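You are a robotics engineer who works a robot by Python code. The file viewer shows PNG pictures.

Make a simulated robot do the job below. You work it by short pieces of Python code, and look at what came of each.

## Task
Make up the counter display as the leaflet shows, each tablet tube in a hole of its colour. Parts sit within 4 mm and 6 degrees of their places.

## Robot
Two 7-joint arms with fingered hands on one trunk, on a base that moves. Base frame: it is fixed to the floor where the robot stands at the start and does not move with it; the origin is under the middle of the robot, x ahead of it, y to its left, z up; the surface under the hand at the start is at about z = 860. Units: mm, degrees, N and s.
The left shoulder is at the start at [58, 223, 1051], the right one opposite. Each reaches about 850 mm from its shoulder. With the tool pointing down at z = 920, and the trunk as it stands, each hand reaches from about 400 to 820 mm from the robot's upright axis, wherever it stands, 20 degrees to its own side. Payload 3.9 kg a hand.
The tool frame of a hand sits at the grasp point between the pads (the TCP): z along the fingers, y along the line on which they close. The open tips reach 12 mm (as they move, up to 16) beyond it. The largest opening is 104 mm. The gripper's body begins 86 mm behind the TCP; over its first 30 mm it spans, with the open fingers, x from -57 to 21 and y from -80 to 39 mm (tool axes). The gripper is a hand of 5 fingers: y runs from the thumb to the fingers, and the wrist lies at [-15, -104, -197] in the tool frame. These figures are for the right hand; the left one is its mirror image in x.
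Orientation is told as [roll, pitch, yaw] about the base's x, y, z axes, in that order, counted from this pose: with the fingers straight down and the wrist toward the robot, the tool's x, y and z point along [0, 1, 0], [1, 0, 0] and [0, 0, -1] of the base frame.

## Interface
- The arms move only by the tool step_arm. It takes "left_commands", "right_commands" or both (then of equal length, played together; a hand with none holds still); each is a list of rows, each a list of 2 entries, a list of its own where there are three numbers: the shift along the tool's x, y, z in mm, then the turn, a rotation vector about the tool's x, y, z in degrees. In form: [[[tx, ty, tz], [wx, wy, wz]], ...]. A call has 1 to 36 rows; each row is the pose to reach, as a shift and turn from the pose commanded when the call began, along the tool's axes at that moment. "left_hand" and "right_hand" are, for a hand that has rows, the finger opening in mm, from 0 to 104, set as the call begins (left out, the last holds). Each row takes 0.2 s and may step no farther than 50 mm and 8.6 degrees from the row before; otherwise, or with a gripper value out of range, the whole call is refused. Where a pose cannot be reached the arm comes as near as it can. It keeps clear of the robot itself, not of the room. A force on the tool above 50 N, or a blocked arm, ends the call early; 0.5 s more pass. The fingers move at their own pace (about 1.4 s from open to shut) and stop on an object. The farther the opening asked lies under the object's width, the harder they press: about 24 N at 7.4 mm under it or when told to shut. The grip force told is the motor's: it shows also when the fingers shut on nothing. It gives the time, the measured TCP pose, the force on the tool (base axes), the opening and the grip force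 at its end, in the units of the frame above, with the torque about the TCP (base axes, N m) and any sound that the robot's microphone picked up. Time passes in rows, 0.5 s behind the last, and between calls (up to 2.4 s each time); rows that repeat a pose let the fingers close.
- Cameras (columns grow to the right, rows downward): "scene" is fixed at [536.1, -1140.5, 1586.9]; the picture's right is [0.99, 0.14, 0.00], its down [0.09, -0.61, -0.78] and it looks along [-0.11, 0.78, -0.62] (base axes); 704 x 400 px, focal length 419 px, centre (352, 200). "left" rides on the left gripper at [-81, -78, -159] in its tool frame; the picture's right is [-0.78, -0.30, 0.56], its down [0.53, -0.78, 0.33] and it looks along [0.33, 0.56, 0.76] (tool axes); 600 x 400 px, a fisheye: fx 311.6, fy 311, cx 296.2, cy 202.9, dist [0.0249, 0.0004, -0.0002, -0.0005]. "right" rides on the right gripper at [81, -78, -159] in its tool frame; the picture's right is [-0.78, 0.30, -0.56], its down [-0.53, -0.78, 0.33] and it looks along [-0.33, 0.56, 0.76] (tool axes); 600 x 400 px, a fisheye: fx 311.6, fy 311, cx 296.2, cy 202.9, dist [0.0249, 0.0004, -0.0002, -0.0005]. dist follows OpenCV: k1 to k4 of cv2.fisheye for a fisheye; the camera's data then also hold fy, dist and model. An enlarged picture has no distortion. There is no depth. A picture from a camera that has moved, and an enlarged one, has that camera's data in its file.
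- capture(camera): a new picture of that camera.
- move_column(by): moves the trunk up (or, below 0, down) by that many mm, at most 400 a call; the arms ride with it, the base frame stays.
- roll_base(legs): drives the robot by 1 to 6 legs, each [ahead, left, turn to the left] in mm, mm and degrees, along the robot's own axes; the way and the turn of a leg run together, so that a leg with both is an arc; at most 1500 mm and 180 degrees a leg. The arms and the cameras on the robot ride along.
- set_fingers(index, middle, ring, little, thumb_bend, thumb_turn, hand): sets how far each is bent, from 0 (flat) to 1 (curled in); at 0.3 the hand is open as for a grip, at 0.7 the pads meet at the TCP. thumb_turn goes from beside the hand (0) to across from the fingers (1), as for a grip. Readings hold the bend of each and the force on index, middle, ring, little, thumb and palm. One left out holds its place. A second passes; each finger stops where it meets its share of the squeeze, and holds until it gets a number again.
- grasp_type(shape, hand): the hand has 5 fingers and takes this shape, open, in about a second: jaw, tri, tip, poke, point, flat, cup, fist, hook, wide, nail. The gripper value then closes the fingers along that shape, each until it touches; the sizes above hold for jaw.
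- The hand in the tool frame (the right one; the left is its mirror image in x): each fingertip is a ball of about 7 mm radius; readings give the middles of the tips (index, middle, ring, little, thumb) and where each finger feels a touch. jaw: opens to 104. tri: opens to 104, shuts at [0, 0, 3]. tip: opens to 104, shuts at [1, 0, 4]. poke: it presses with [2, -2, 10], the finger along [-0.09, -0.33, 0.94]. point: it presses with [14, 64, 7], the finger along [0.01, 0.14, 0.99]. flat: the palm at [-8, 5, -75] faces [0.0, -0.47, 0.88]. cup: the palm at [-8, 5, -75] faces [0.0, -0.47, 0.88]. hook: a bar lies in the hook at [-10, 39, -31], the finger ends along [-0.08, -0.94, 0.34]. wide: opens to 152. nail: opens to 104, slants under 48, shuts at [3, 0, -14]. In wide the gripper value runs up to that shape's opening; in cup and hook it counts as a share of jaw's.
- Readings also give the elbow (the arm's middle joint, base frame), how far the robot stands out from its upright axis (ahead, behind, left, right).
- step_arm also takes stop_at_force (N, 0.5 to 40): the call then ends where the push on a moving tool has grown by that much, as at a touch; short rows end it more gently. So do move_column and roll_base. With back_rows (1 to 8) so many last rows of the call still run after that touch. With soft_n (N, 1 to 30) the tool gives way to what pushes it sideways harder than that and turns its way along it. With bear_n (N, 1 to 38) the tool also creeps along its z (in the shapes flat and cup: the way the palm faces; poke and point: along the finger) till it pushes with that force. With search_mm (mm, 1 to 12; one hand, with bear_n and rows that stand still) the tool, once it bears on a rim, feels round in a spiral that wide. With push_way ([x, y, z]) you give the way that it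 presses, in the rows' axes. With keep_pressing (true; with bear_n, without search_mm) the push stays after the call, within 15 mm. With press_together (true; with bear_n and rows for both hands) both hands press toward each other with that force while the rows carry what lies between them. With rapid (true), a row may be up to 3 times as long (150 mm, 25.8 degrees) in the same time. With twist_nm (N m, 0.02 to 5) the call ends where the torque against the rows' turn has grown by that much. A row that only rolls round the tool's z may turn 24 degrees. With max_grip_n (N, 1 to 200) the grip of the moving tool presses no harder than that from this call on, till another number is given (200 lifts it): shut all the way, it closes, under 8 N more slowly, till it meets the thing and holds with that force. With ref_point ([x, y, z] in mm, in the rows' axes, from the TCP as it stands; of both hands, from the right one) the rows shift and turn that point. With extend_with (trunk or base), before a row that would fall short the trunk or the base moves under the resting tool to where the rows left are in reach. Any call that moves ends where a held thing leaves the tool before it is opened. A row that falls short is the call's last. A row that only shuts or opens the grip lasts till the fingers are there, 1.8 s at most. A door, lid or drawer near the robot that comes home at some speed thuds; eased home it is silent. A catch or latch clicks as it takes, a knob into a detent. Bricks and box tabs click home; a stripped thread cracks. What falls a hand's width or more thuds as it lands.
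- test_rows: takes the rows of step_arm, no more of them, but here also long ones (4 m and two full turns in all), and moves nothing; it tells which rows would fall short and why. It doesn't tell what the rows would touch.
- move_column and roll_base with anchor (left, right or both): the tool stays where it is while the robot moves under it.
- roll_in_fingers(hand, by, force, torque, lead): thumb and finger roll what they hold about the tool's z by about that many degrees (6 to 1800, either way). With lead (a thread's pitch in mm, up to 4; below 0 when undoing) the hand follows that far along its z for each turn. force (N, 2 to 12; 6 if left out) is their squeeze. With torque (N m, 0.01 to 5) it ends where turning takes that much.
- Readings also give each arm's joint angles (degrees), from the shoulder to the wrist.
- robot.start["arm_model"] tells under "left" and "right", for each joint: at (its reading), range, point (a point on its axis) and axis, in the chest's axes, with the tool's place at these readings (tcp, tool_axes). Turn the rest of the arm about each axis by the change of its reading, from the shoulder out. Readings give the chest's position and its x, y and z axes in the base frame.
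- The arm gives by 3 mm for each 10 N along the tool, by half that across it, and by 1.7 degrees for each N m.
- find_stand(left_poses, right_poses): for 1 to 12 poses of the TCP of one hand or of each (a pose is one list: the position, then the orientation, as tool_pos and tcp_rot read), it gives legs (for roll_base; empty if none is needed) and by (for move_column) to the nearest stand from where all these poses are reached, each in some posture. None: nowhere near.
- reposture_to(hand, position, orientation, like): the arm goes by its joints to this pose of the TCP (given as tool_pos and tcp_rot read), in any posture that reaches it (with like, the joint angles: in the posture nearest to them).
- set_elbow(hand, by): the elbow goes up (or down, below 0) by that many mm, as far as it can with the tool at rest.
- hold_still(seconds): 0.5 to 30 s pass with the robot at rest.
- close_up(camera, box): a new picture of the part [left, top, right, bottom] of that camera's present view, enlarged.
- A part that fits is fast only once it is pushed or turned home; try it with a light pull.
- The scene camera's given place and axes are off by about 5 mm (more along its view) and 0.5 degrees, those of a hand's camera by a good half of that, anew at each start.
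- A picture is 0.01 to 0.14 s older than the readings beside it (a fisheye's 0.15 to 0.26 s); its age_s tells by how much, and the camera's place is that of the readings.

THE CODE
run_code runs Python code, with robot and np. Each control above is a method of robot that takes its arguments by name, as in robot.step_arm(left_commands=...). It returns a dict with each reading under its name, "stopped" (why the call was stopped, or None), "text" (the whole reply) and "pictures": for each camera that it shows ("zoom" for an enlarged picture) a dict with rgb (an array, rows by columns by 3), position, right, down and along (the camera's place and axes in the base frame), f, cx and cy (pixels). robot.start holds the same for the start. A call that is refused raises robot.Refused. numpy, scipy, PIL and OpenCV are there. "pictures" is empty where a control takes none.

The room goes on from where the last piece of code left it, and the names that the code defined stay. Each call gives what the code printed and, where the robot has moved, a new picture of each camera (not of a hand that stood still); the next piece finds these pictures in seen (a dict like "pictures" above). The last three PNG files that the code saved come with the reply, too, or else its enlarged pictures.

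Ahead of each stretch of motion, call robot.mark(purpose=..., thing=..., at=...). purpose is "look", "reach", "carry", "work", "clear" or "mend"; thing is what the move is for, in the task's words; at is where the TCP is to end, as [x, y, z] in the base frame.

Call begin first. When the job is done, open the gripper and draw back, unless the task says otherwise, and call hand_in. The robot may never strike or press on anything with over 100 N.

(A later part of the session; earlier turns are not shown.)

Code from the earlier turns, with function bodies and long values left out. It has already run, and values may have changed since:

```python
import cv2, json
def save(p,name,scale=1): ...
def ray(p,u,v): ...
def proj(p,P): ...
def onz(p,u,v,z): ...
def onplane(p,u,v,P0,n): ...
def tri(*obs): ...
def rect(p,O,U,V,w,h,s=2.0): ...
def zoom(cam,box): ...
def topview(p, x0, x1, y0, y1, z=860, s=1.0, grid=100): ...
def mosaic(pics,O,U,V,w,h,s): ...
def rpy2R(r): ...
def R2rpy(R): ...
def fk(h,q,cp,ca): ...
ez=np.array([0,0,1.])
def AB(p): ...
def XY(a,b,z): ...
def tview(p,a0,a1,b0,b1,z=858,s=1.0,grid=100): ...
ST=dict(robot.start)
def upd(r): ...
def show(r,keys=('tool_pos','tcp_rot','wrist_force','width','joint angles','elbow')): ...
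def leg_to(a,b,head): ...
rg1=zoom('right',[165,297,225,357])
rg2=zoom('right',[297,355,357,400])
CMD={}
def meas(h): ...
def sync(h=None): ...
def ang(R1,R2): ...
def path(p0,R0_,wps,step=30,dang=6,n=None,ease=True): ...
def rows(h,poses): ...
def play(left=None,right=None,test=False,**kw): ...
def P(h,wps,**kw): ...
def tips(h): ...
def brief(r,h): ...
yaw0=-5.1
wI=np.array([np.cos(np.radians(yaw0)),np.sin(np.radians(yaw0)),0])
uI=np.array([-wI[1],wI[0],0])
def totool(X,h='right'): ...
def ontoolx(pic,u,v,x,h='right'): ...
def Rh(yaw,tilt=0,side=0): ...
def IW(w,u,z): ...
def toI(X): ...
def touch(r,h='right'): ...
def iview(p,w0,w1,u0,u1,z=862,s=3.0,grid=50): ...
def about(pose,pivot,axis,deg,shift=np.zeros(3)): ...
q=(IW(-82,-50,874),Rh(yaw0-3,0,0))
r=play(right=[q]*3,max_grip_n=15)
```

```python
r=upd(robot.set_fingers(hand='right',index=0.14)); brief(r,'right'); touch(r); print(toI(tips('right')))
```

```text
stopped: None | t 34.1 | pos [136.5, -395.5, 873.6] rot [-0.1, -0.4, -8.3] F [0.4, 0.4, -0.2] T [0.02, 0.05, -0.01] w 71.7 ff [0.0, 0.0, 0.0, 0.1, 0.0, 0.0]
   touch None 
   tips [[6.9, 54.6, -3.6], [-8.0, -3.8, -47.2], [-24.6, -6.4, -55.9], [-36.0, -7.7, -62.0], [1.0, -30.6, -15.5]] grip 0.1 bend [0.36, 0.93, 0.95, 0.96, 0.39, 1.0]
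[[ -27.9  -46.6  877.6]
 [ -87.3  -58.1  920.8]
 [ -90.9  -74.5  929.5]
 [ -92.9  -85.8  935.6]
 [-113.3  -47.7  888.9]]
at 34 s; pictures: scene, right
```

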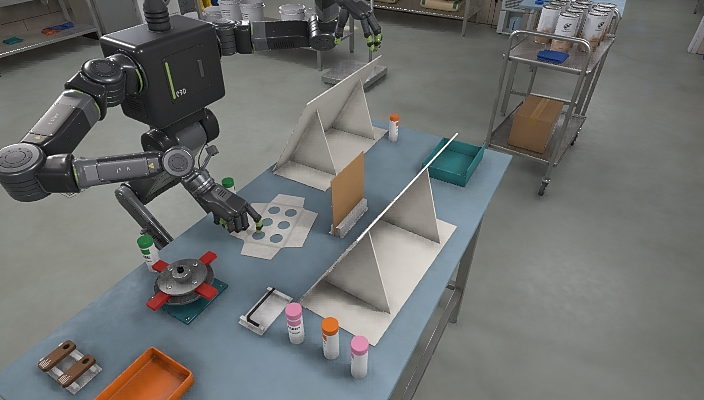

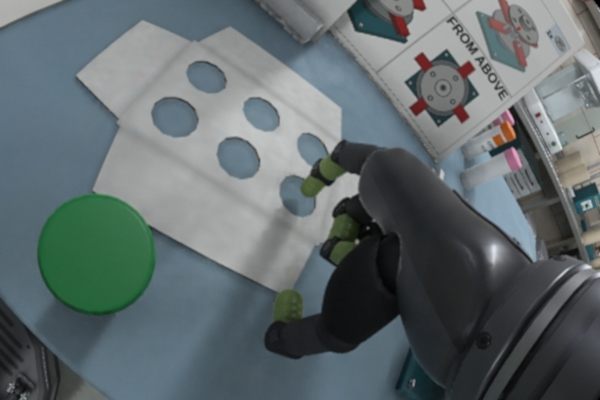

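```python
ps=P('right',[(IW(-82,-50,866),Rh(yaw0-3,-2,0))],n=15)
r=play(right=ps); brief(r,'right'); touch(r); print(toI(tips('right')))
```

```text
stopped: None | t 37.6 | pos [136.8, -394.8, 865.5] rot [0.2, -2.1, -8.2] F [0.1, 0.4, 0.0] T [-0.01, 0.0, -0.01] w 95.5 ff [0.0, 0.1, 0.1, 0.0, 0.0, 0.0]
    ["right joints allow a turn about the tool's z of: [130.0, -200.0]"]
   touch None 
   tips [[8.3, 79.2, -7.7], [-8.0, -3.8, -47.2], [-24.6, -6.4, -55.9], [-36.0, -7.7, -62.0], [1.0, -30.6, -15.5]] grip 0.0 bend [0.14, 0.93, 0.95, 0.96, 0.39, 1.0]
[[  -3.3  -45.7  876.1]
 [ -88.5  -57.6  912.5]
 [ -92.3  -74.   921. ]
 [ -94.4  -85.4  927.1]
 [-113.6  -47.1  879.9]]
at 38 s; pictures: scene, right
```

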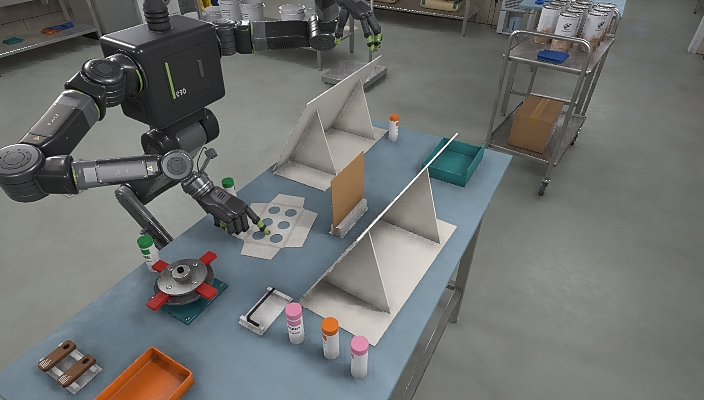

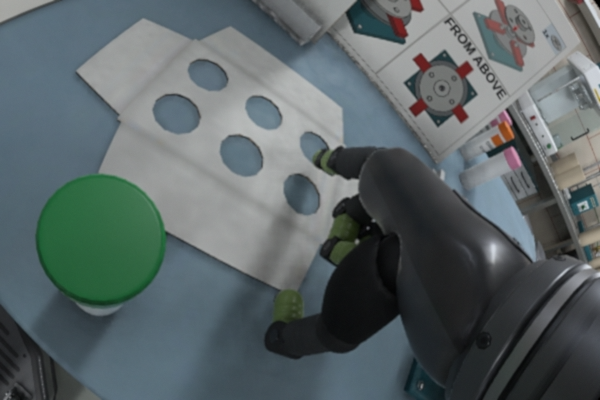

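```python
r=upd(robot.set_fingers(hand='right',index=0.02)); 
ps=P('right',[(IW(-81.5,-51,860),Rh(yaw0-3.3,-2,0))],n=4)
r=play(right=ps); brief(r,'right'); touch(r); print(toI(tips('right')))
n4=zoom('right',[250,100,400,250]); n5=zoom('right',[230,240,350,360]); save(np.hstack([n4['rgb'],n5['rgb']]),'a.png')
n1=zoom('scene',[205,195,305,260]); save(n1,'b.png',2)
```

```text
stopped: None | t 39.6 | pos [137.8, -398.2, 859.7] rot [0.1, -2.1, -8.3] F [0.1, 0.6, 0.3] T [0.01, -0.04, 0.01] w 95.8 ff [0.1, 0.0, 0.0, 0.0, 0.1, 0.0]
    ["right joints allow a turn about the tool's z of: [130.0, -200.0]"]
   touch None 
   tips [[8.6, 79.2, -8.4], [-8.0, -3.8, -47.2], [-24.6, -6.4, -55.9], [-36.0, -7.7, -62.0], [1.0, -30.6, -15.5]] grip 0.1 bend [0.14, 0.93, 0.95, 0.96, 0.39, 1.0]
[[  -2.   -48.9  871. ]
 [ -87.2  -60.8  906.7]
 [ -91.   -77.2  915.3]
 [ -93.2  -88.5  921.3]
 [-112.3  -50.3  874.1]]
at 40 s; pictures: scene, right, a.png, b.png
```

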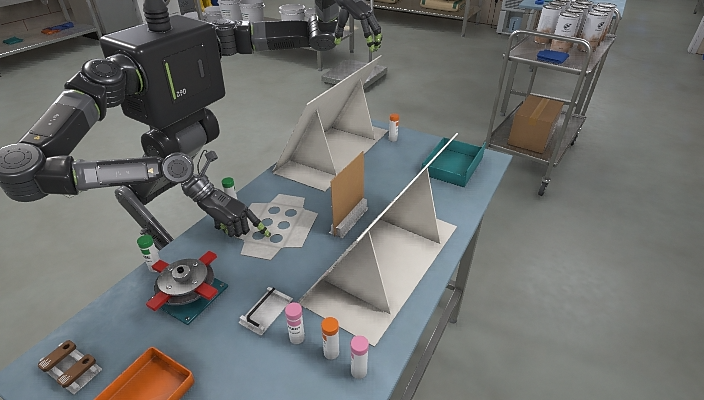

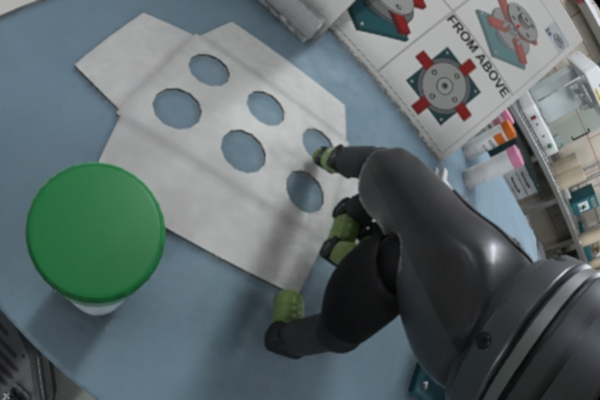

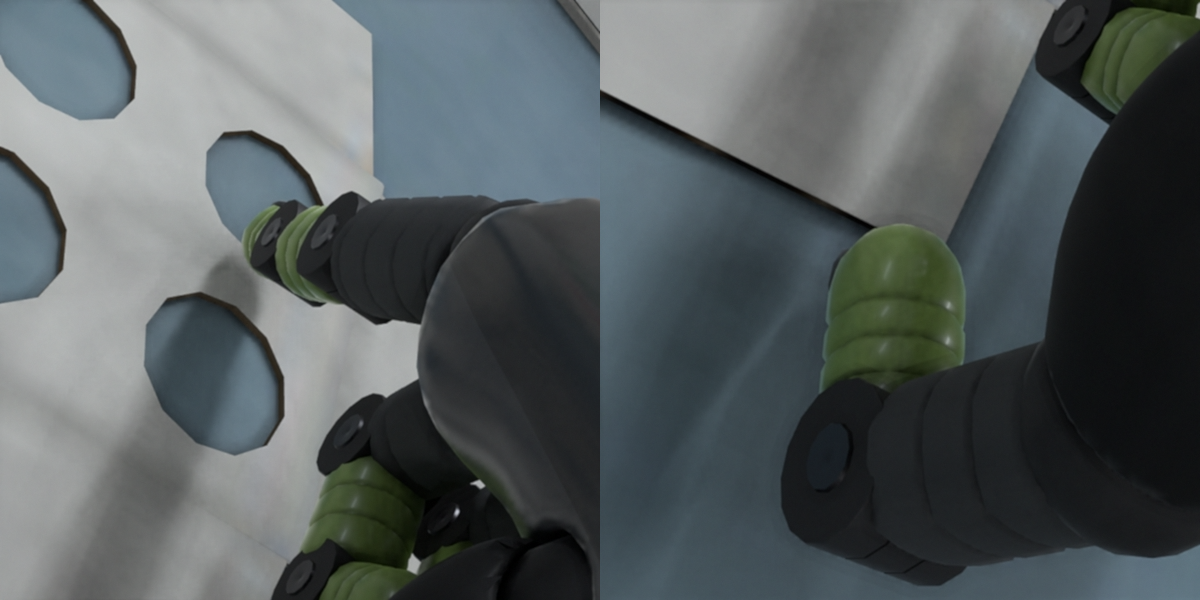

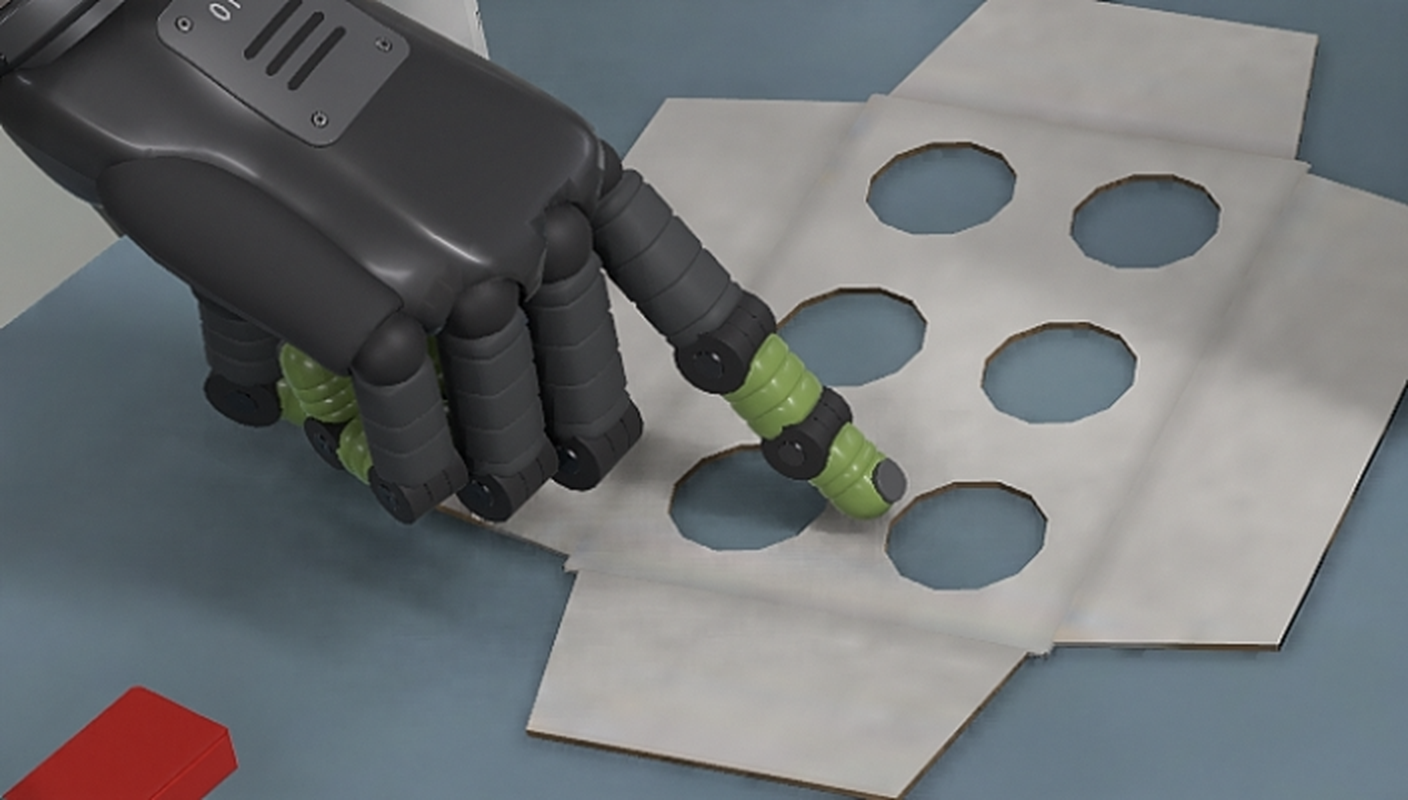

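```python
r=upd(robot.set_fingers(hand='right',index=0.0)); print('\n'.join(l for l in r['text'].split('\n') if not l.startswith('left')))
```

```text
time: 40.5
right_tool_pos: [137.7, -398.3, 859.7]
right_tcp_rot: [0.1, -2.1, -8.3]
right_wrist_force: [0.1, 0.0, 0.1]
right_mean force: [-0.04, 0.04, 0.05]
right_ft_torque: [-0.02, -0.01, 0.01]
right_width: 95.8
right_finger_force: 0.1
right_shape: fingers
right_bend: [0.14, 0.93, 0.95, 0.96, 0.39, 1.0]
right_finger forces: [0.0, 0.0, 0.1, 0.0, 0.1, 0.0]
right_fingertips: [[8.6, 79.2, -8.4], [-8.0, -3.8, -47.2], [-24.6, -6.4, -55.9], [-36.0, -7.7, -62.0], [1.0, -30.6, -15.5]]
right_joint angles: [62.5, 68.6, -74.6, 118.0, 47.2, -53.2, 45.9]
right_elbow: [-255.7, -514.1, 1092.9]
trunk travel left (down, up): [-275.0, 116.0]
robot x, y, heading: [-193.8, 21.3, -21.9]
stands out: [591.0, 381.0, 492.0, 593.0]
chest position: [-207.9, 27.8, 1159.8]
chest axes: [[0.9279, -0.3693, -0.0517], [0.3698, 0.9291, 0.0005], [0.0478, -0.0196, 0.9987]]
at 41 s; pictures: scene
```

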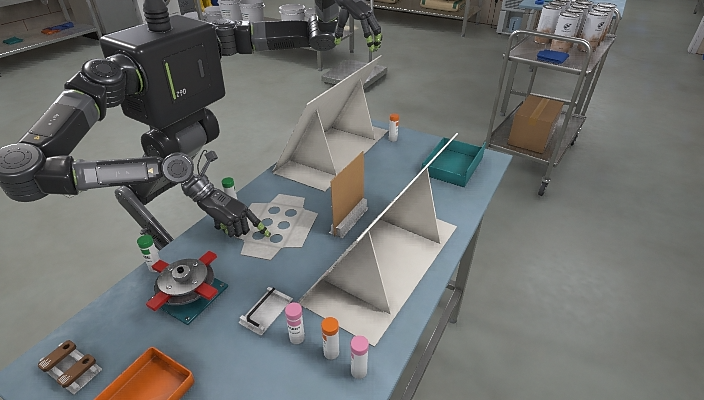

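```python
ps=P('right',[(IW(-81,-25,860),Rh(yaw0-3.5,-2.5,0))],n=3)
r=play(right=ps); 
robot.mark(purpose='work',thing='fold the near leg of the insert',at=IW(-40,-25,880).tolist())
p,R=CMD['right']
r=play(right=[(p-ez*d,R) for d in (1.5,3,4,5,5,5,5,5)],bear_n=12,push_way=(R.T@-ez).tolist()); brief(r,'right'); touch(r); print(toI(tips('right')))
n4=zoom('right',[250,100,400,250]); n5=zoom('right',[230,240,350,360]); save(np.hstack([n4['rgb'],n5['rgb']]),'a.png')
```

```text
stopped: None | t 43.4 | pos [140.1, -369.2, 855.1] rot [-0.3, -2.8, -8.6] F [-1.4, -0.1, 11.9] T [0.02, 0.3, 0.04] w 98.0 ff [0.2, 0.1, 0.1, 0.0, 11.5, 0.0]
    ["right joints allow a turn about the tool's z of: [120.0, -210.0]"]
   touch [None, None, None, None, [-2.7, -26.7, -6.4]] 
   tips [[11.2, 83.3, -10.5], [-8.0, -3.8, -47.2], [-24.6, -6.4, -55.9], [-36.0, -7.7, -62.0], [-0.4, -30.5, -15.1]] grip 6.1 bend [0.11, 0.93, 0.95, 0.96, 0.4, 1.0]
[[   1.7  -17.8  869.6]
 [ -88.1  -31.3  902.1]
 [ -92.1  -47.6  910.7]
 [ -94.4  -58.9  916.8]
 [-112.7  -22.4  868.7]]
at 43 s; pictures: scene, right, a.png
```

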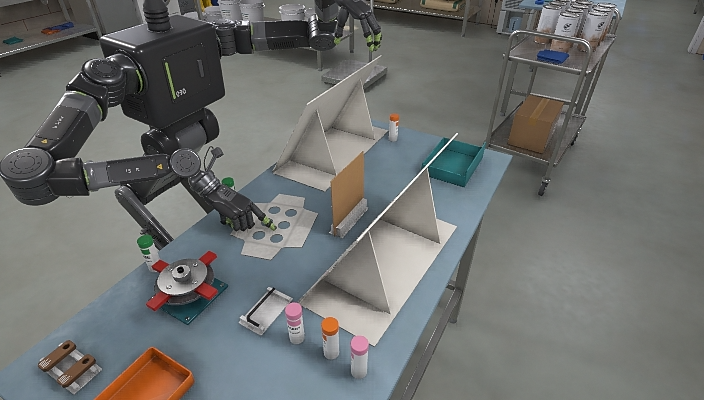

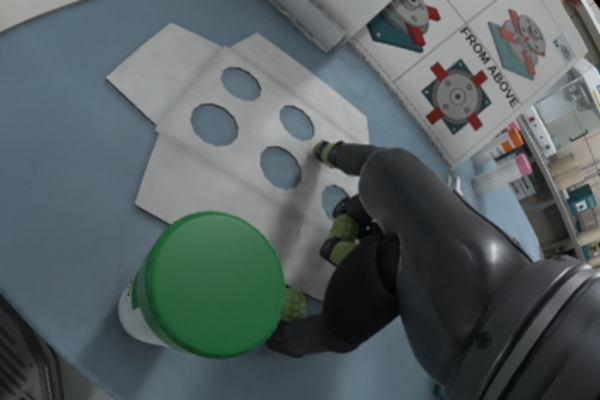

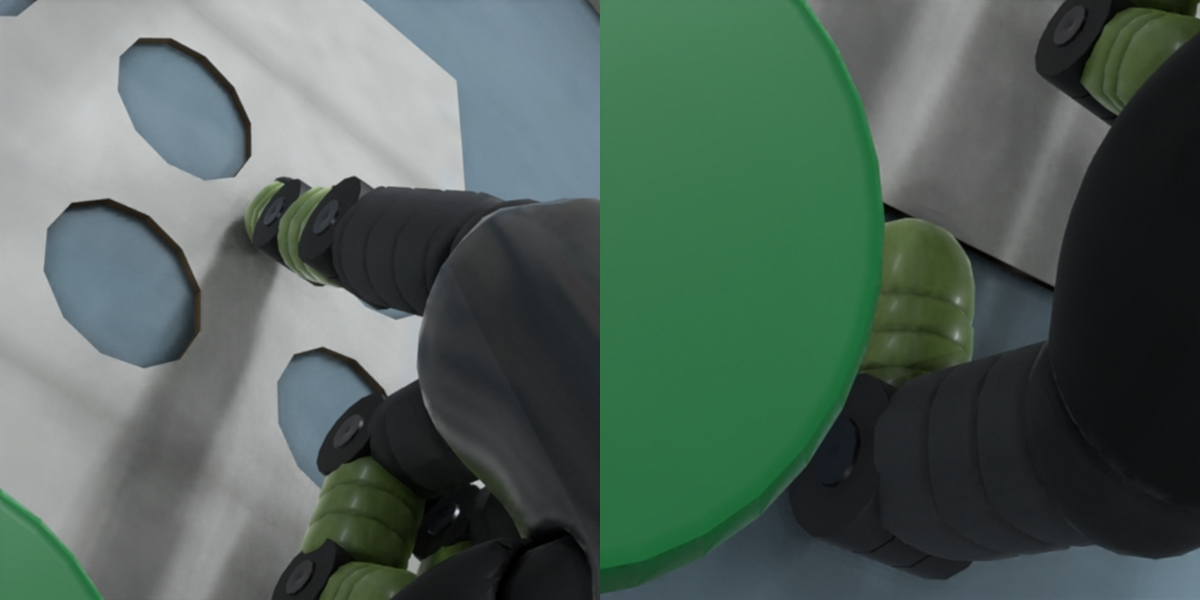

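```python
p,R=CMD['right']
piv=p+R@np.array([0,-25,-7])
q=about((p,R),piv,uI,2.0)
r=play(right=[q]*4,bear_n=12,push_way=(R.T@-ez).tolist()); brief(r,'right'); touch(r); print(toI(tips('right')))
```

```text
stopped: None | t 44.8 | pos [140.2, -370.1, 853.0] rot [-0.2, -1.2, -8.6] F [-1.8, 0.0, 13.3] T [0.04, 0.14, -0.06] w 100.1 ff [1.7, 0.1, 0.0, 0.1, 11.3, 0.1]
    ["right joints allow a turn about the tool's z of: [120.0, -210.0]"]
   touch [[9.3, 84.5, -6.4], None, None, None, [-2.8, -24.7, -7.1]] 
   tips [[10.5, 85.0, -12.2], [-8.0, -3.8, -47.2], [-24.6, -6.4, -55.9], [-36.0, -7.7, -62.0], [-0.4, -30.5, -15.1]] grip 6.6 bend [0.09, 0.93, 0.95, 0.96, 0.4, 1.0]
[[   3.9  -19.5  866.9]
 [ -86.6  -32.4  900.1]
 [ -90.4  -48.7  908.8]
 [ -92.5  -60.   915. ]
 [-112.1  -23.3  867.5]]
at 45 s; pictures: scene
```

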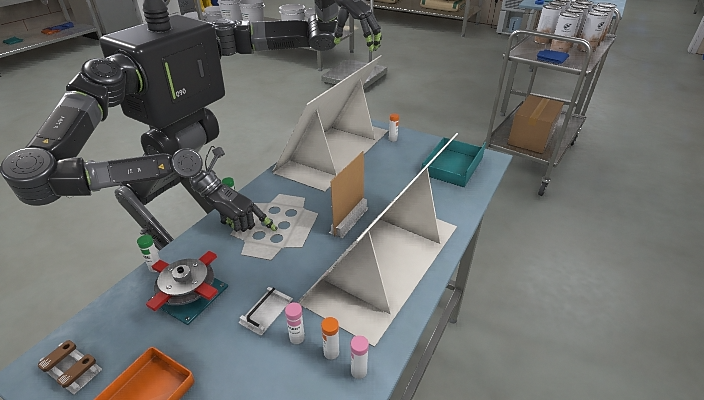

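```python
r=upd(robot.set_fingers(hand='right',index=0.25)); brief(r,'right'); touch(r); print(toI(tips('right')))
n5=zoom('right',[230,240,350,360]); n4=zoom('right',[250,100,400,250]); save(np.hstack([n4['rgb'],n5['rgb']]),'a.png')
```

```text
stopped: None | t 45.8 | pos [141.9, -368.9, 852.7] rot [-0.1, -1.6, -8.4] F [-0.1, 0.4, 13.1] T [0.0, -0.03, 0.04] w 98.6 ff [3.2, 0.1, 0.0, 0.0, 9.5, 0.0]
   touch [[10.2, 83.5, -5.8], None, None, None, [-2.6, -24.9, -6.1]] 
   tips [[10.0, 83.5, -10.9], [-8.0, -3.8, -47.2], [-24.6, -6.4, -55.9], [-36.0, -7.7, -62.0], [-0.4, -30.5, -15.1]] grip 6.7 bend [0.12, 0.93, 0.95, 0.96, 0.4, 1.0]
[[   3.9  -18.3  865.9]
 [ -85.3  -31.1  899.8]
 [ -89.1  -47.5  908.4]
 [ -91.2  -58.8  914.5]
 [-110.6  -22.1  866.9]]
at 46 s; pictures: scene, a.png
```

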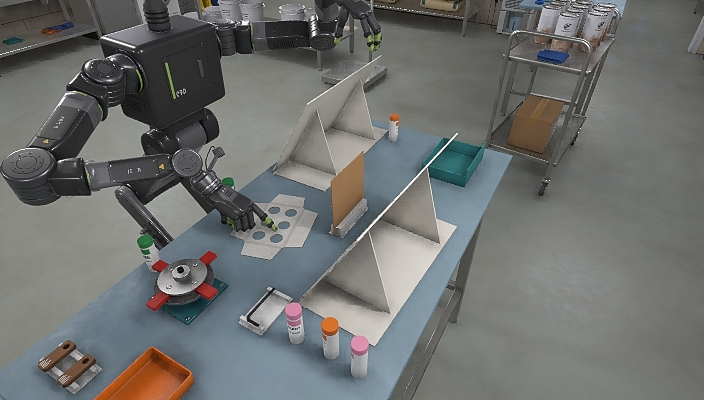

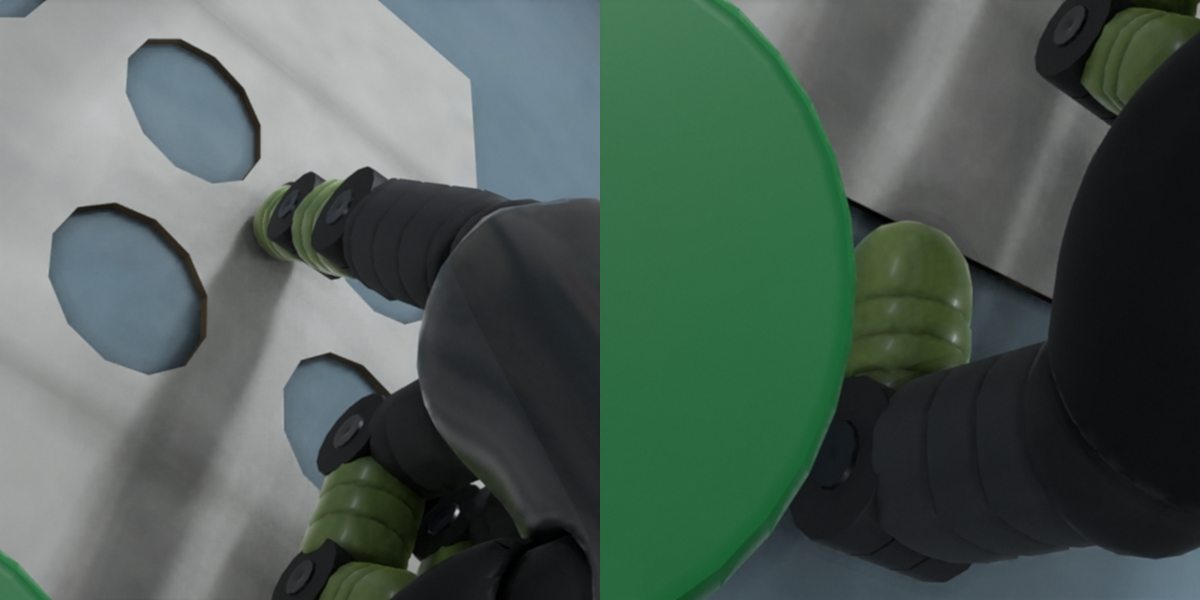

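```python
p,R=CMD['right']
r=upd(robot.hold_still(seconds=2)); brief(r,'right'); touch(r); print(toI(tips('right')))
n5=zoom('right',[230,240,350,360]); n4=zoom('right',[250,100,400,250]); save(np.hstack([n4['rgb'],n5['rgb']]),'a.png')
```

```text
stopped: None | t 47.8 | pos [142.2, -369.5, 853.9] rot [-0.1, -1.7, -8.6] F [1.2, 2.1, 12.0] T [0.0, -0.14, -0.11] w 98.8 ff [4.3, 0.1, 0.0, 0.0, 7.7, 0.0]
   touch [[9.5, 82.2, -5.0], None, None, None, [-4.4, -26.0, -6.2]] 
   tips [[9.8, 82.0, -9.9], [-8.0, -3.8, -47.2], [-24.6, -6.4, -55.9], [-36.0, -7.7, -62.0], [-0.8, -30.6, -15.5]] grip 6.1 bend [0.12, 0.93, 0.95, 0.96, 0.38, 1.0]
[[   2.7  -19.2  866.2]
 [ -85.   -31.6  901. ]
 [ -88.9  -48.   909.6]
 [ -91.1  -59.3  915.7]
 [-110.4  -22.9  868.5]]
at 48 s; pictures: scene, a.png
```

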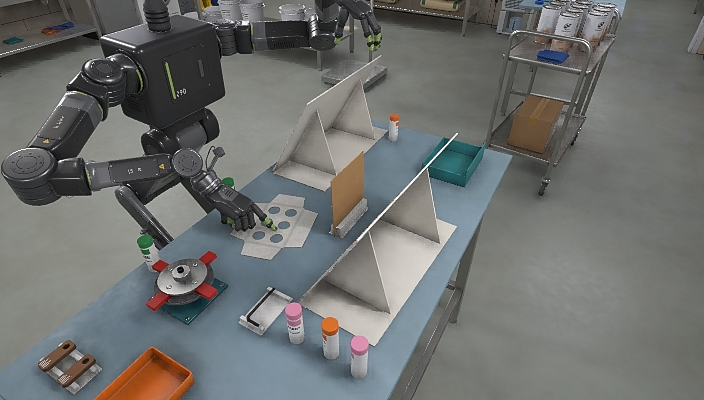

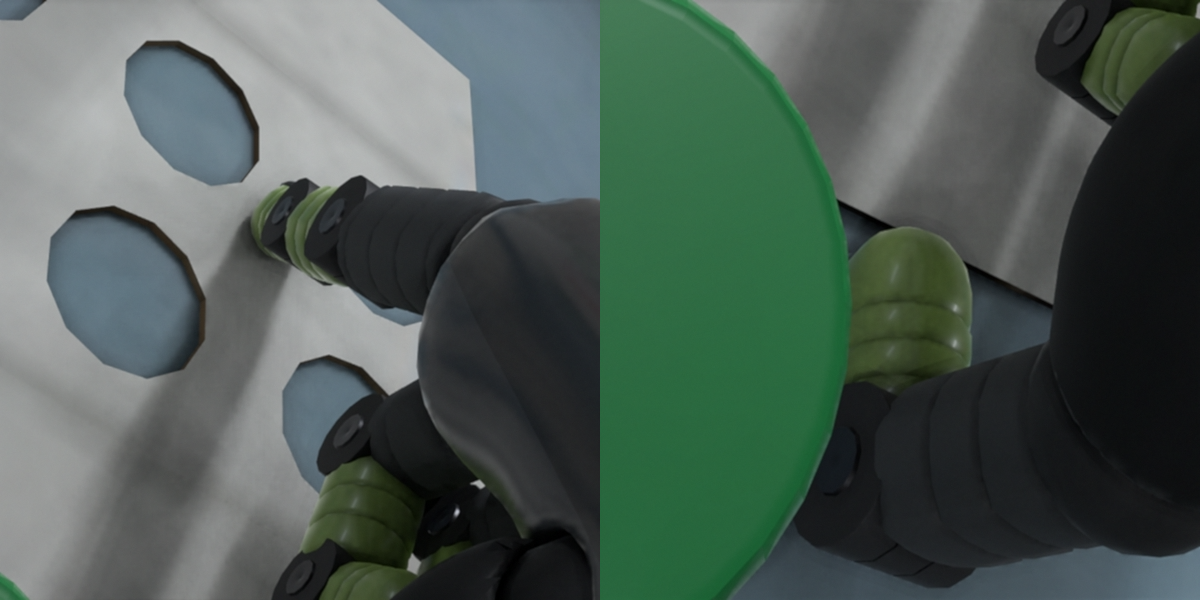

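```python
def unwrap(pics,c,z0=860,z1=950,rad=14.0,s=4):
    th=np.radians(np.arange(-180,180,0.5)); zz=np.arange(z1,z0,-1/s)
    TH,ZZ=np.meshgrid(th,zz)
    N=np.stack([np.cos(TH),np.sin(TH),0*TH],-1); Pp=np.stack([c[0]+rad*np.cos(TH),c[1]+rad*np.sin(TH),ZZ],-1)
    outs=[]
    for p in pics:
        uv=proj(p,Pp).astype(np.float32); im=cv2.remap(p['rgb'],uv[...,0],uv[...,1],cv2.INTER_CUBIC)
        V=p['position']-Pp; V/=np.linalg.norm(V,axis=-1,keepdims=True)
        im[(N*V).sum(-1)<0.03]=0
        for a in range(-180,180,30): cv2.putText(im,str(a),((a+180)*2,12),0,0.35,(255,255,0),1); cv2.line(im,((a+180)*2,0),((a+180)*2,20),(255,255,0),1)
        outs.append(im)
    return np.vstack(outs)
def capfit(p,hue,box=None):
    hsv=cv2.cvtColor(p['rgb'],cv2.COLOR_RGB2HSV)
    m=(np.abs(((hsv[...,0].astype(int)-hue+90)%180)-90)<14)&(hsv[...,1]>90)
    return m
g=zoom('right',[90,185,300,385]); save(g,'a.png')
m=capfit(g,66).astype(np.uint8); m=cv2.morphologyEx(m,cv2.MORPH_OPEN,np.ones((9,9)))
cs,_=cv2.findContours(m,cv2.RETR_EXTERNAL,cv2.CHAIN_APPROX_NONE); c=max(cs,key=len)[:,0]
for z in(945,948,950,952):
    Q=np.array([onz(g,u,v,z) for u,v in c[::5]]); (cx,cy),rr=cv2.minEnclosingCircle(Q[:,:2].astype(np.float32)); print(z,round(cx,1),round(cy,1),round(rr,1),onz(rg1,372,272,z))
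print('edge',AB(onz(rg1,0,445,860)),AB(onz(rg1,365,599,860)),AB(onz(rg2,0,458,860)),AB(onz(rg2,420,599,860)))
save(unwrap([rg1],[82.3,-297.5]),'b.png',1.5)
```

```text
945 85.5 -296.7 17.9 [  82.5 -298.3  945. ]
948 85.0 -295.7 17.1 [  82.5 -297.3  948. ]
950 84.6 -295.1 16.6 [  82.5 -296.7  950. ]
952 84.2 -294.5 16.0 [  82.5 -296.1  952. ]
edge [ 144.4 -219.8  860. ] [ 142.1 -298.5  860. ] [ 139.8 -479.   860. ] [ 143.2 -610.3  860. ]
at 48 s; pictures: a.png, b.png
```

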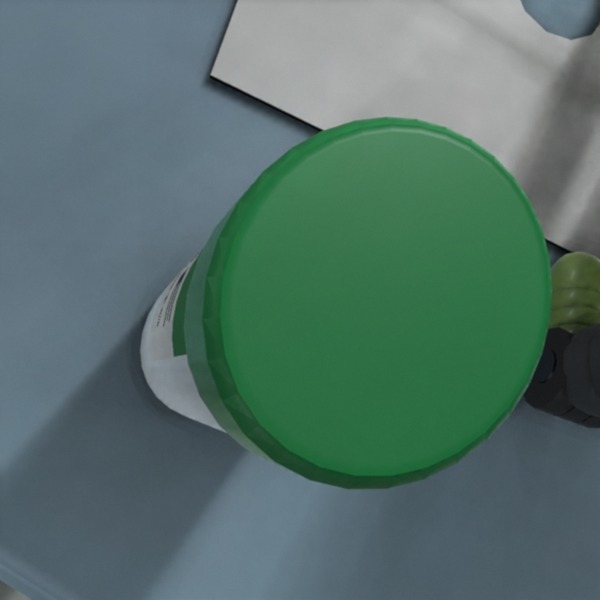

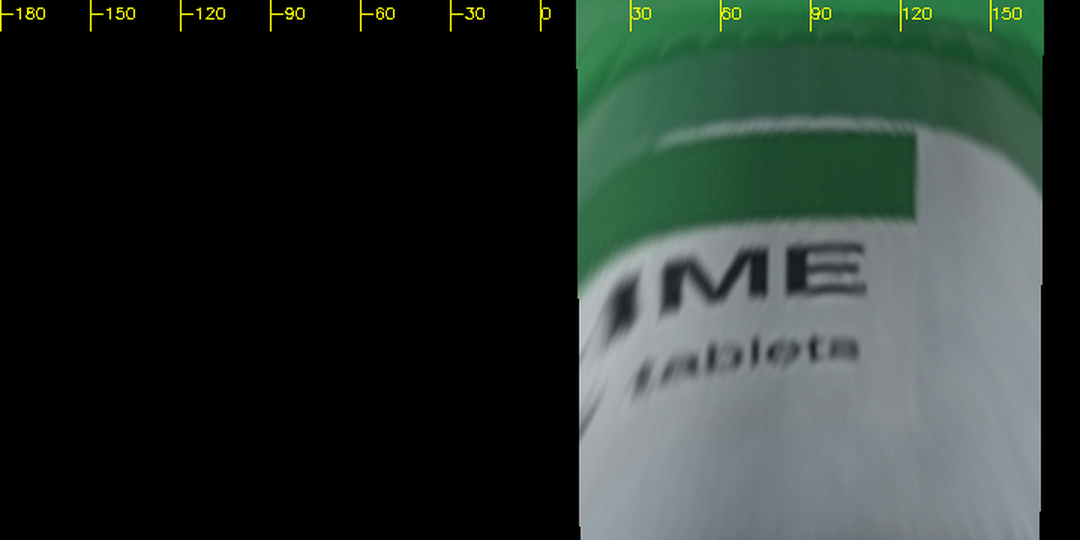

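```python
G1=np.array([83.8,-295.8,953.])
robot.mark(purpose='reach',thing='green tablet tube (stands in the way of the folding)',at=[83.8,-295.8,946])
sync('right'); p,R=CMD['right']
ps=P('right',[(p+ez*25,R),(p+ez*115+wI*5,Rh(-15)),(G1+ez*32,Rh(-35))],step=30)
print(play(right=ps,test=True))
r=play(right=ps,max_grip_n=200); brief(r,'right')
r=upd(robot.grasp_type(shape='tri',hand='right')); touch(r); print(r['right_joint angles'],r['right_elbow'])
g=zoom('right',[200,190,360,350]); save(g,'a.png')
```

```text
every row is in reach
right fingertips at the last pose, as now bent (base frame): [[157.0, -336.0, 988.0], [77.0, -302.0, 1026.0], [65.0, -314.0, 1035.0], [58.0, -322.0, 1041.0], [59.0, -279.0, 994.0]]
stopped: None | t 50.4 | pos [83.1, -297.7, 978.1] rot [-0.3, 0.5, -35.3] F [-0.6, 0.3, -0.2] T [0.02, 0.01, 0.04] w 90.9 ff [0.1, 0.0, 0.0, 0.1, 0.0, 0.1]
    ["right joints allow a turn about the tool's z of: [80.0, -260.0]"]
   touch None 
   tips [[7.7, 59.4, 2.8], [-8.8, 53.9, 4.9], [-24.6, -6.4, -55.9], [-36.0, -7.7, -62.0], [0.0, -59.1, 2.4]] grip 0.1 bend [0.31, 0.33, 0.95, 0.96, 0.34, 0.97]
[76.2, 53.4, -67.6, 140.1, 52.9, -106.0, 88.5] [-156.6, -503.7, 1110.8]
at 52 s; pictures: scene, right, a.png
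```

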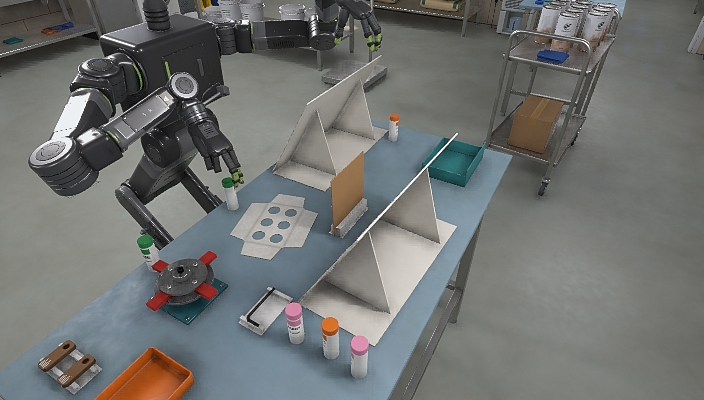

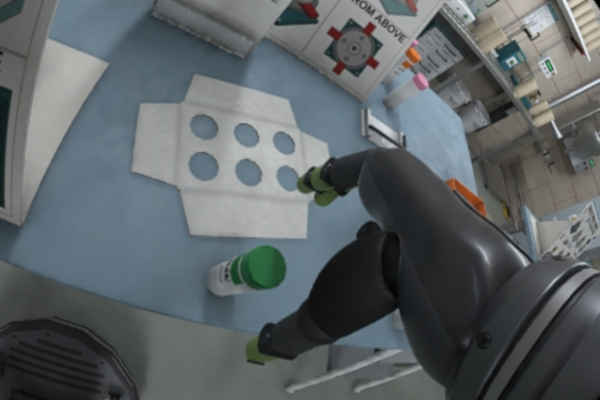

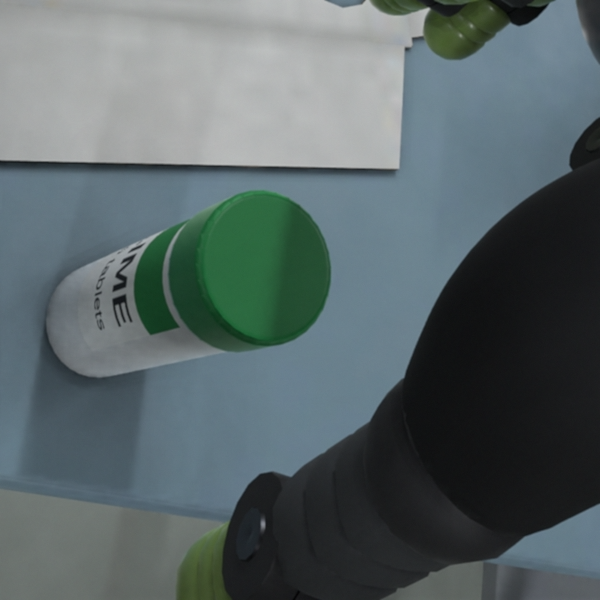

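```python
print(ST['right_tool_pos'],ST['right_tcp_rot'],CMD['right'][0])
X,res=tri((g,265,268),(rg1,372,272)); print(X,res)
def drawcyl(p,c,z0,z1,r0,im=None,col=(255,0,0)):
    im=p['rgb'].copy() if im is None else im
    th=np.linspace(0,2*np.pi,40)
    for z in (z0,z1):
        uv=proj(p,np.stack([c[0]+r0*np.cos(th),c[1]+r0*np.sin(th),z+0*th],-1))
        cv2.polylines(im,[(uv*16).astype(np.int32)],True,col,1,cv2.LINE_AA,4)
    return im
for z in (946,948,950,952): print(z,onz(g,265,268,z),onz(g,96,322,860))
c=onz(g,265,268,949)
im=drawcyl(g,c,935,949,15); im=drawcyl(g,c,860,860,14,im,(0,0,255)); save(im,'a.png',1.6)
```

```text
[83.4, -298.0, 978.5] [-0.4, 0.6, -35.3] [  83.8 -295.8  985. ]
[  83.6 -295.8  951.8] [1.1 1.1]
946 [  85.1 -298.9  946. ] [  85.  -295.4  860. ]
948 [  85.  -297.7  948. ] [  85.  -295.4  860. ]
950 [  84.8 -296.5  950. ] [  85.  -295.4  860. ]
952 [  84.6 -295.3  952. ] [  85.  -295.4  860. ]
at 52 s; pictures: a.png
```

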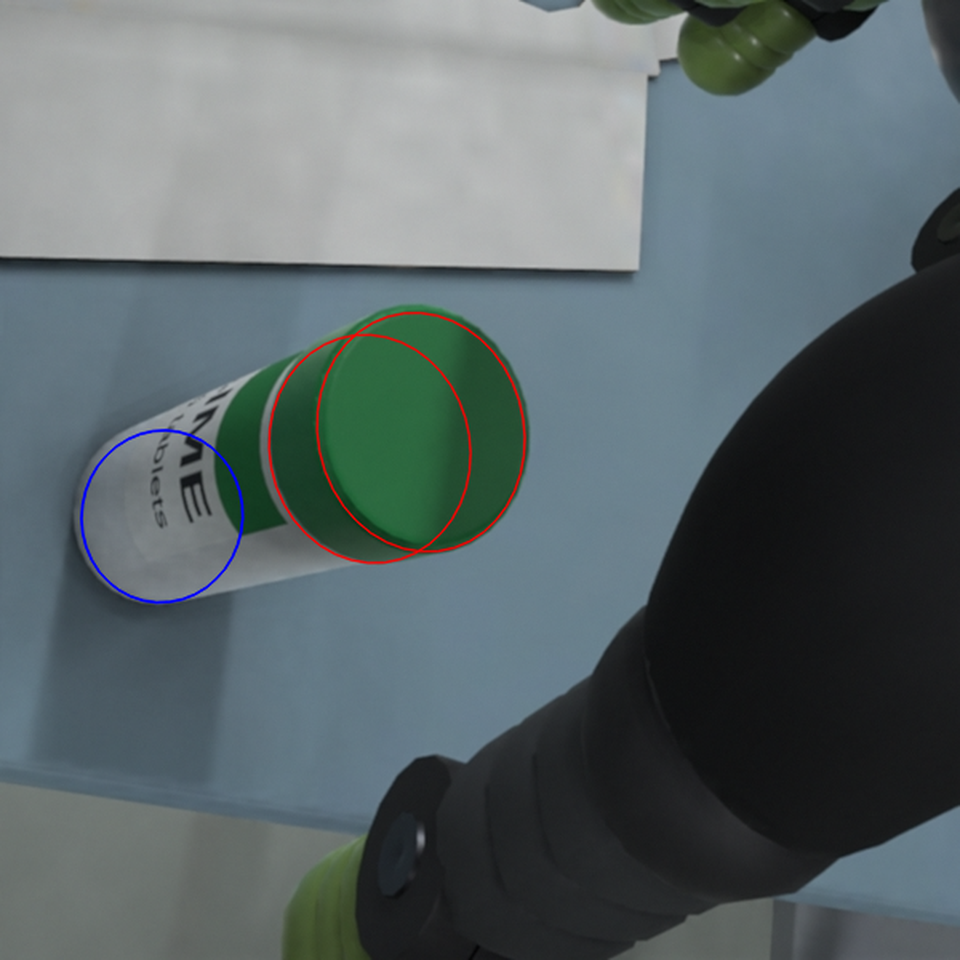

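```python
sync('right')
G1=np.array([84.5,-295.5,951.5])
ps=P('right',[(G1+ez*(-4),Rh(-35))],n=4)
r=play(right=ps,right_hand=52); brief(r,'right')
r=play(right=[CMD['right']]*2,right_hand=20,max_grip_n=12); brief(r,'right'); touch(r)
```

```text
stopped: None | t 55.6 | pos [86.1, -294.7, 947.5] rot [-0.1, 0.2, -34.7] F [-0.1, 0.1, -0.4] T [0.03, 0.0, 0.0] w 50.8 ff [0.1, 0.0, 0.1, 0.0, 0.0, 0.0]
    ["right joints allow a turn about the tool's z of: [70.0, -260.0]"]
stopped: None | t 57.2 | pos [86.2, -294.7, 947.4] rot [-0.1, 0.3, -34.7] F [0.0, 0.1, -0.2] T [-0.01, -0.01, -0.02] w 25.4 ff [3.0, 3.4, 0.0, 0.0, 6.6, 0.0]
    ["right joints allow a turn about the tool's z of: [70.0, -260.0]"]
   touch [[5.7, 13.4, 3.7], [-7.0, 15.3, 2.8], None, None, [-1.1, -14.9, 3.9]] 
   tips [[8.9, 18.1, 4.0], [-8.8, 19.2, 2.7], [-24.6, -7.6, -61.5], [-36.3, -7.8, -67.8], [-0.1, -19.0, 3.1]] grip 8.0 bend [0.61, 0.6, 1.0, 1.0, 0.6, 1.0]
at 57 s; pictures: scene, right
```

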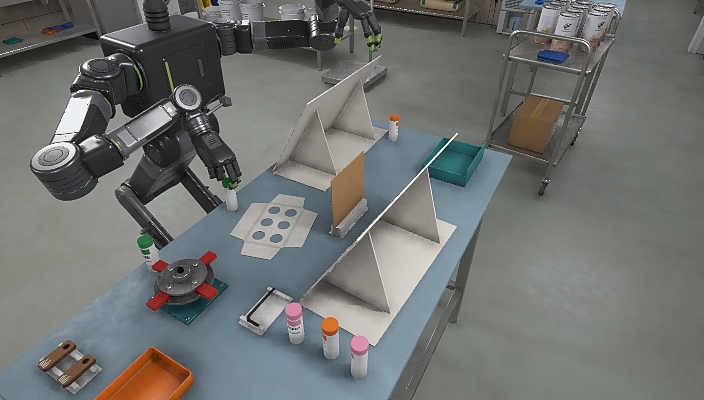

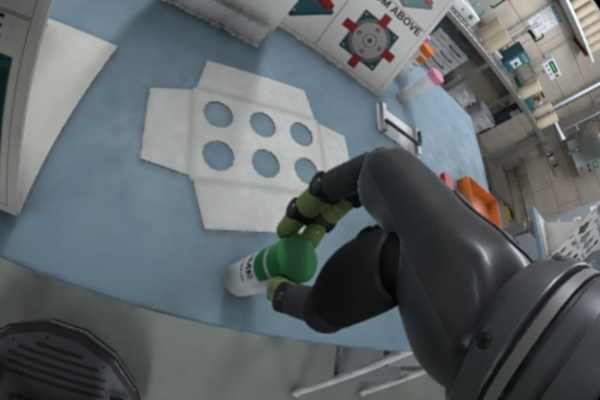

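```python
Gp=XY(190,-430,947.4)
robot.mark(purpose='carry',thing='green tablet tube',at=Gp.tolist())
p,R=CMD['right']
ps=P('right',[(p+ez*22,Rh(-31)),(Gp+ez*22,Rh(60)),(Gp+ez*5,Rh(63))],step=30,dang=7)
t=play(right=ps,test=True); print(len(ps),t)
if t.startswith('every'):
    r=play(right=ps); brief(r,'right'); print(r['right_joint angles'],r['right_elbow'])
    g=zoom('right',[200,190,360,350]); save(g,'a.png')
```

```text
19 every row is in reach
right fingertips at the last pose, as now bent (base frame): [[20.0, -449.0, 949.0], [37.0, -455.0, 950.0], [38.0, -488.0, 1015.0], [48.0, -493.0, 1021.0], [10.0, -487.0, 950.0]]
stopped: None | t 61.5 | pos [19.1, -469.5, 951.4] rot [0.0, -0.1, 63.3] F [0.6, 0.9, -1.3] T [0.0, 0.01, -0.03] w 26.3 ff [3.3, 3.8, 0.1, 0.1, 6.8, 0.0]
    ["right joints allow a turn about the tool's z of: [210.0, -120.0]"]
[66.5, 81.1, -61.9, 97.6, 121.2, -80.0, -71.8] [-309.5, -517.4, 1137.9]
at 62 s; pictures: scene, right, a.png
```

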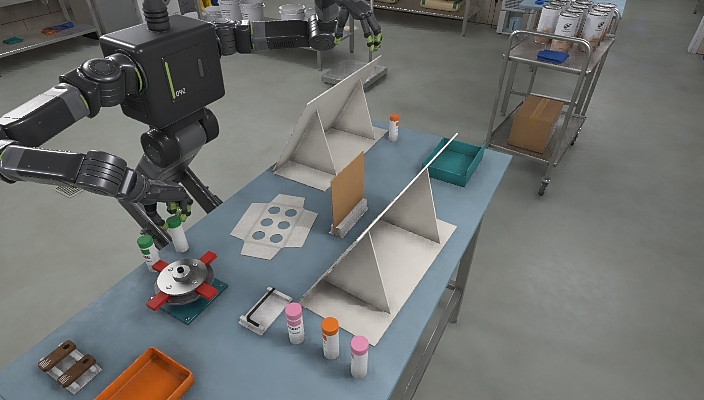

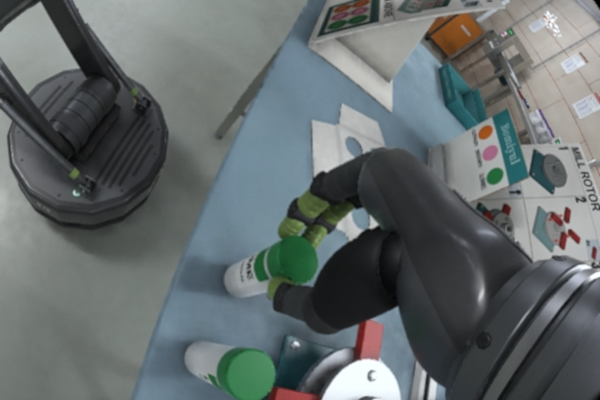

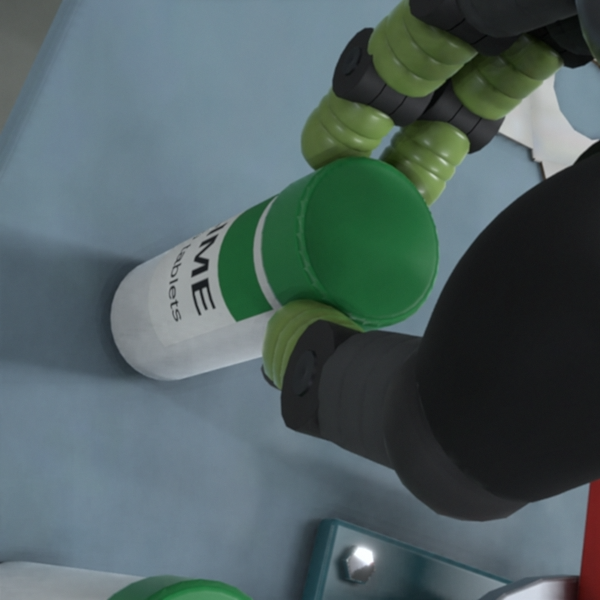

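```python
p,R=CMD['right']
r=play(right=[(p-ez*d,R) for d in (2,3.5,4.5,5.2)],stop_at_force=3); brief(r,'right')
G1=np.array(r['right_tool_pos']); G1[2]=951.5
g2z=zoom('right',[170,325,290,400])
robot.mark(purpose='clear',thing='green tablet tube',at=(G1+ez*30).tolist())
p,R=CMD['right']
r=play(right=[(p,R),(p,R),(p+ez*8,R),(p+ez*22,R),(p+ez*36,R)],right_hand=48); brief(r,'right')
g1z=zoom('right',[200,190,360,350]); g2y=zoom('right',[160,300,290,400])
save(np.hstack([g1z['rgb'],g2y['rgb']]),'a.png')
robot.mark(purpose='reach',thing='insert card',at=IW(-45,-22,866).tolist())
p,R=CMD['right']
ps=P('right',[(IW(-55,-50,985),Rh(15)),(IW(-47,-22,882),Rh(yaw0,0))],step=30,dang=7)
t=play(right=ps,test=True); print(len(ps),t)
if t.startswith('every'):
    r=play(right=ps,right_hand=66); brief(r,'right'); touch(r); print(toI(tips('right')))
    a=zoom('right',[60,60,420,400]); save(iview(a,-160,130,-160,160,s=3),'b.png')
```

```text
stopped: None | t 62.6 | pos [20.1, -470.1, 947.7] rot [0.0, -0.2, 63.1] F [-0.1, -0.5, 0.9] T [0.01, 0.02, 0.01] w 25.6 ff [3.4, 3.3, 0.1, 0.1, 6.4, 0.0]
    ["right joints allow a turn about the tool's z of: [210.0, -120.0]"]
stopped: None | t 65.1 | pos [18.8, -470.8, 983.3] rot [0.0, -0.2, 63.1] F [0.0, -0.1, 0.0] T [0.01, -0.03, -0.05] w 48.2 ff [0.1, 0.1, 0.0, 0.0, 0.0, 0.0]
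    ["right joints allow a turn about the tool's z of: [210.0, -120.0]"]
14 every row is in reach
right fingertips at the last pose, as now bent (base frame): [[207.0, -363.0, 878.0], [206.0, -381.0, 878.0], [166.0, -394.0, 938.0], [163.0, -405.0, 944.0], [143.0, -368.0, 879.0]]
stopped: None | t 68.4 | pos [175.6, -368.6, 883.4] rot [0.0, 0.0, -4.9] F [-1.3, 1.2, -0.4] T [-0.01, -0.02, 0.01] w 64.5 ff [0.0, 0.1, 0.1, 0.0, 0.0, 0.0]
    ["right joints allow a turn about the tool's z of: [130.0, -190.0]"]
   touch None 
   tips [[9.5, 40.5, 3.7], [-9.3, 39.5, 5.3], [-24.9, -7.2, -55.0], [-36.5, -8.8, -62.2], [0.3, -40.3, 3.4]] grip 0.0 bend [0.45, 0.45, 0.95, 0.96, 0.46, 0.99]
[[ -5.7 -10.5 879.7]
 [ -6.7 -29.3 878.1]
 [-53.3 -45.1 938.4]
 [-54.9 -56.7 945.6]
 [-86.5 -20.  880. ]]
at 68 s; pictures: scene, right, a.png, b.png
```

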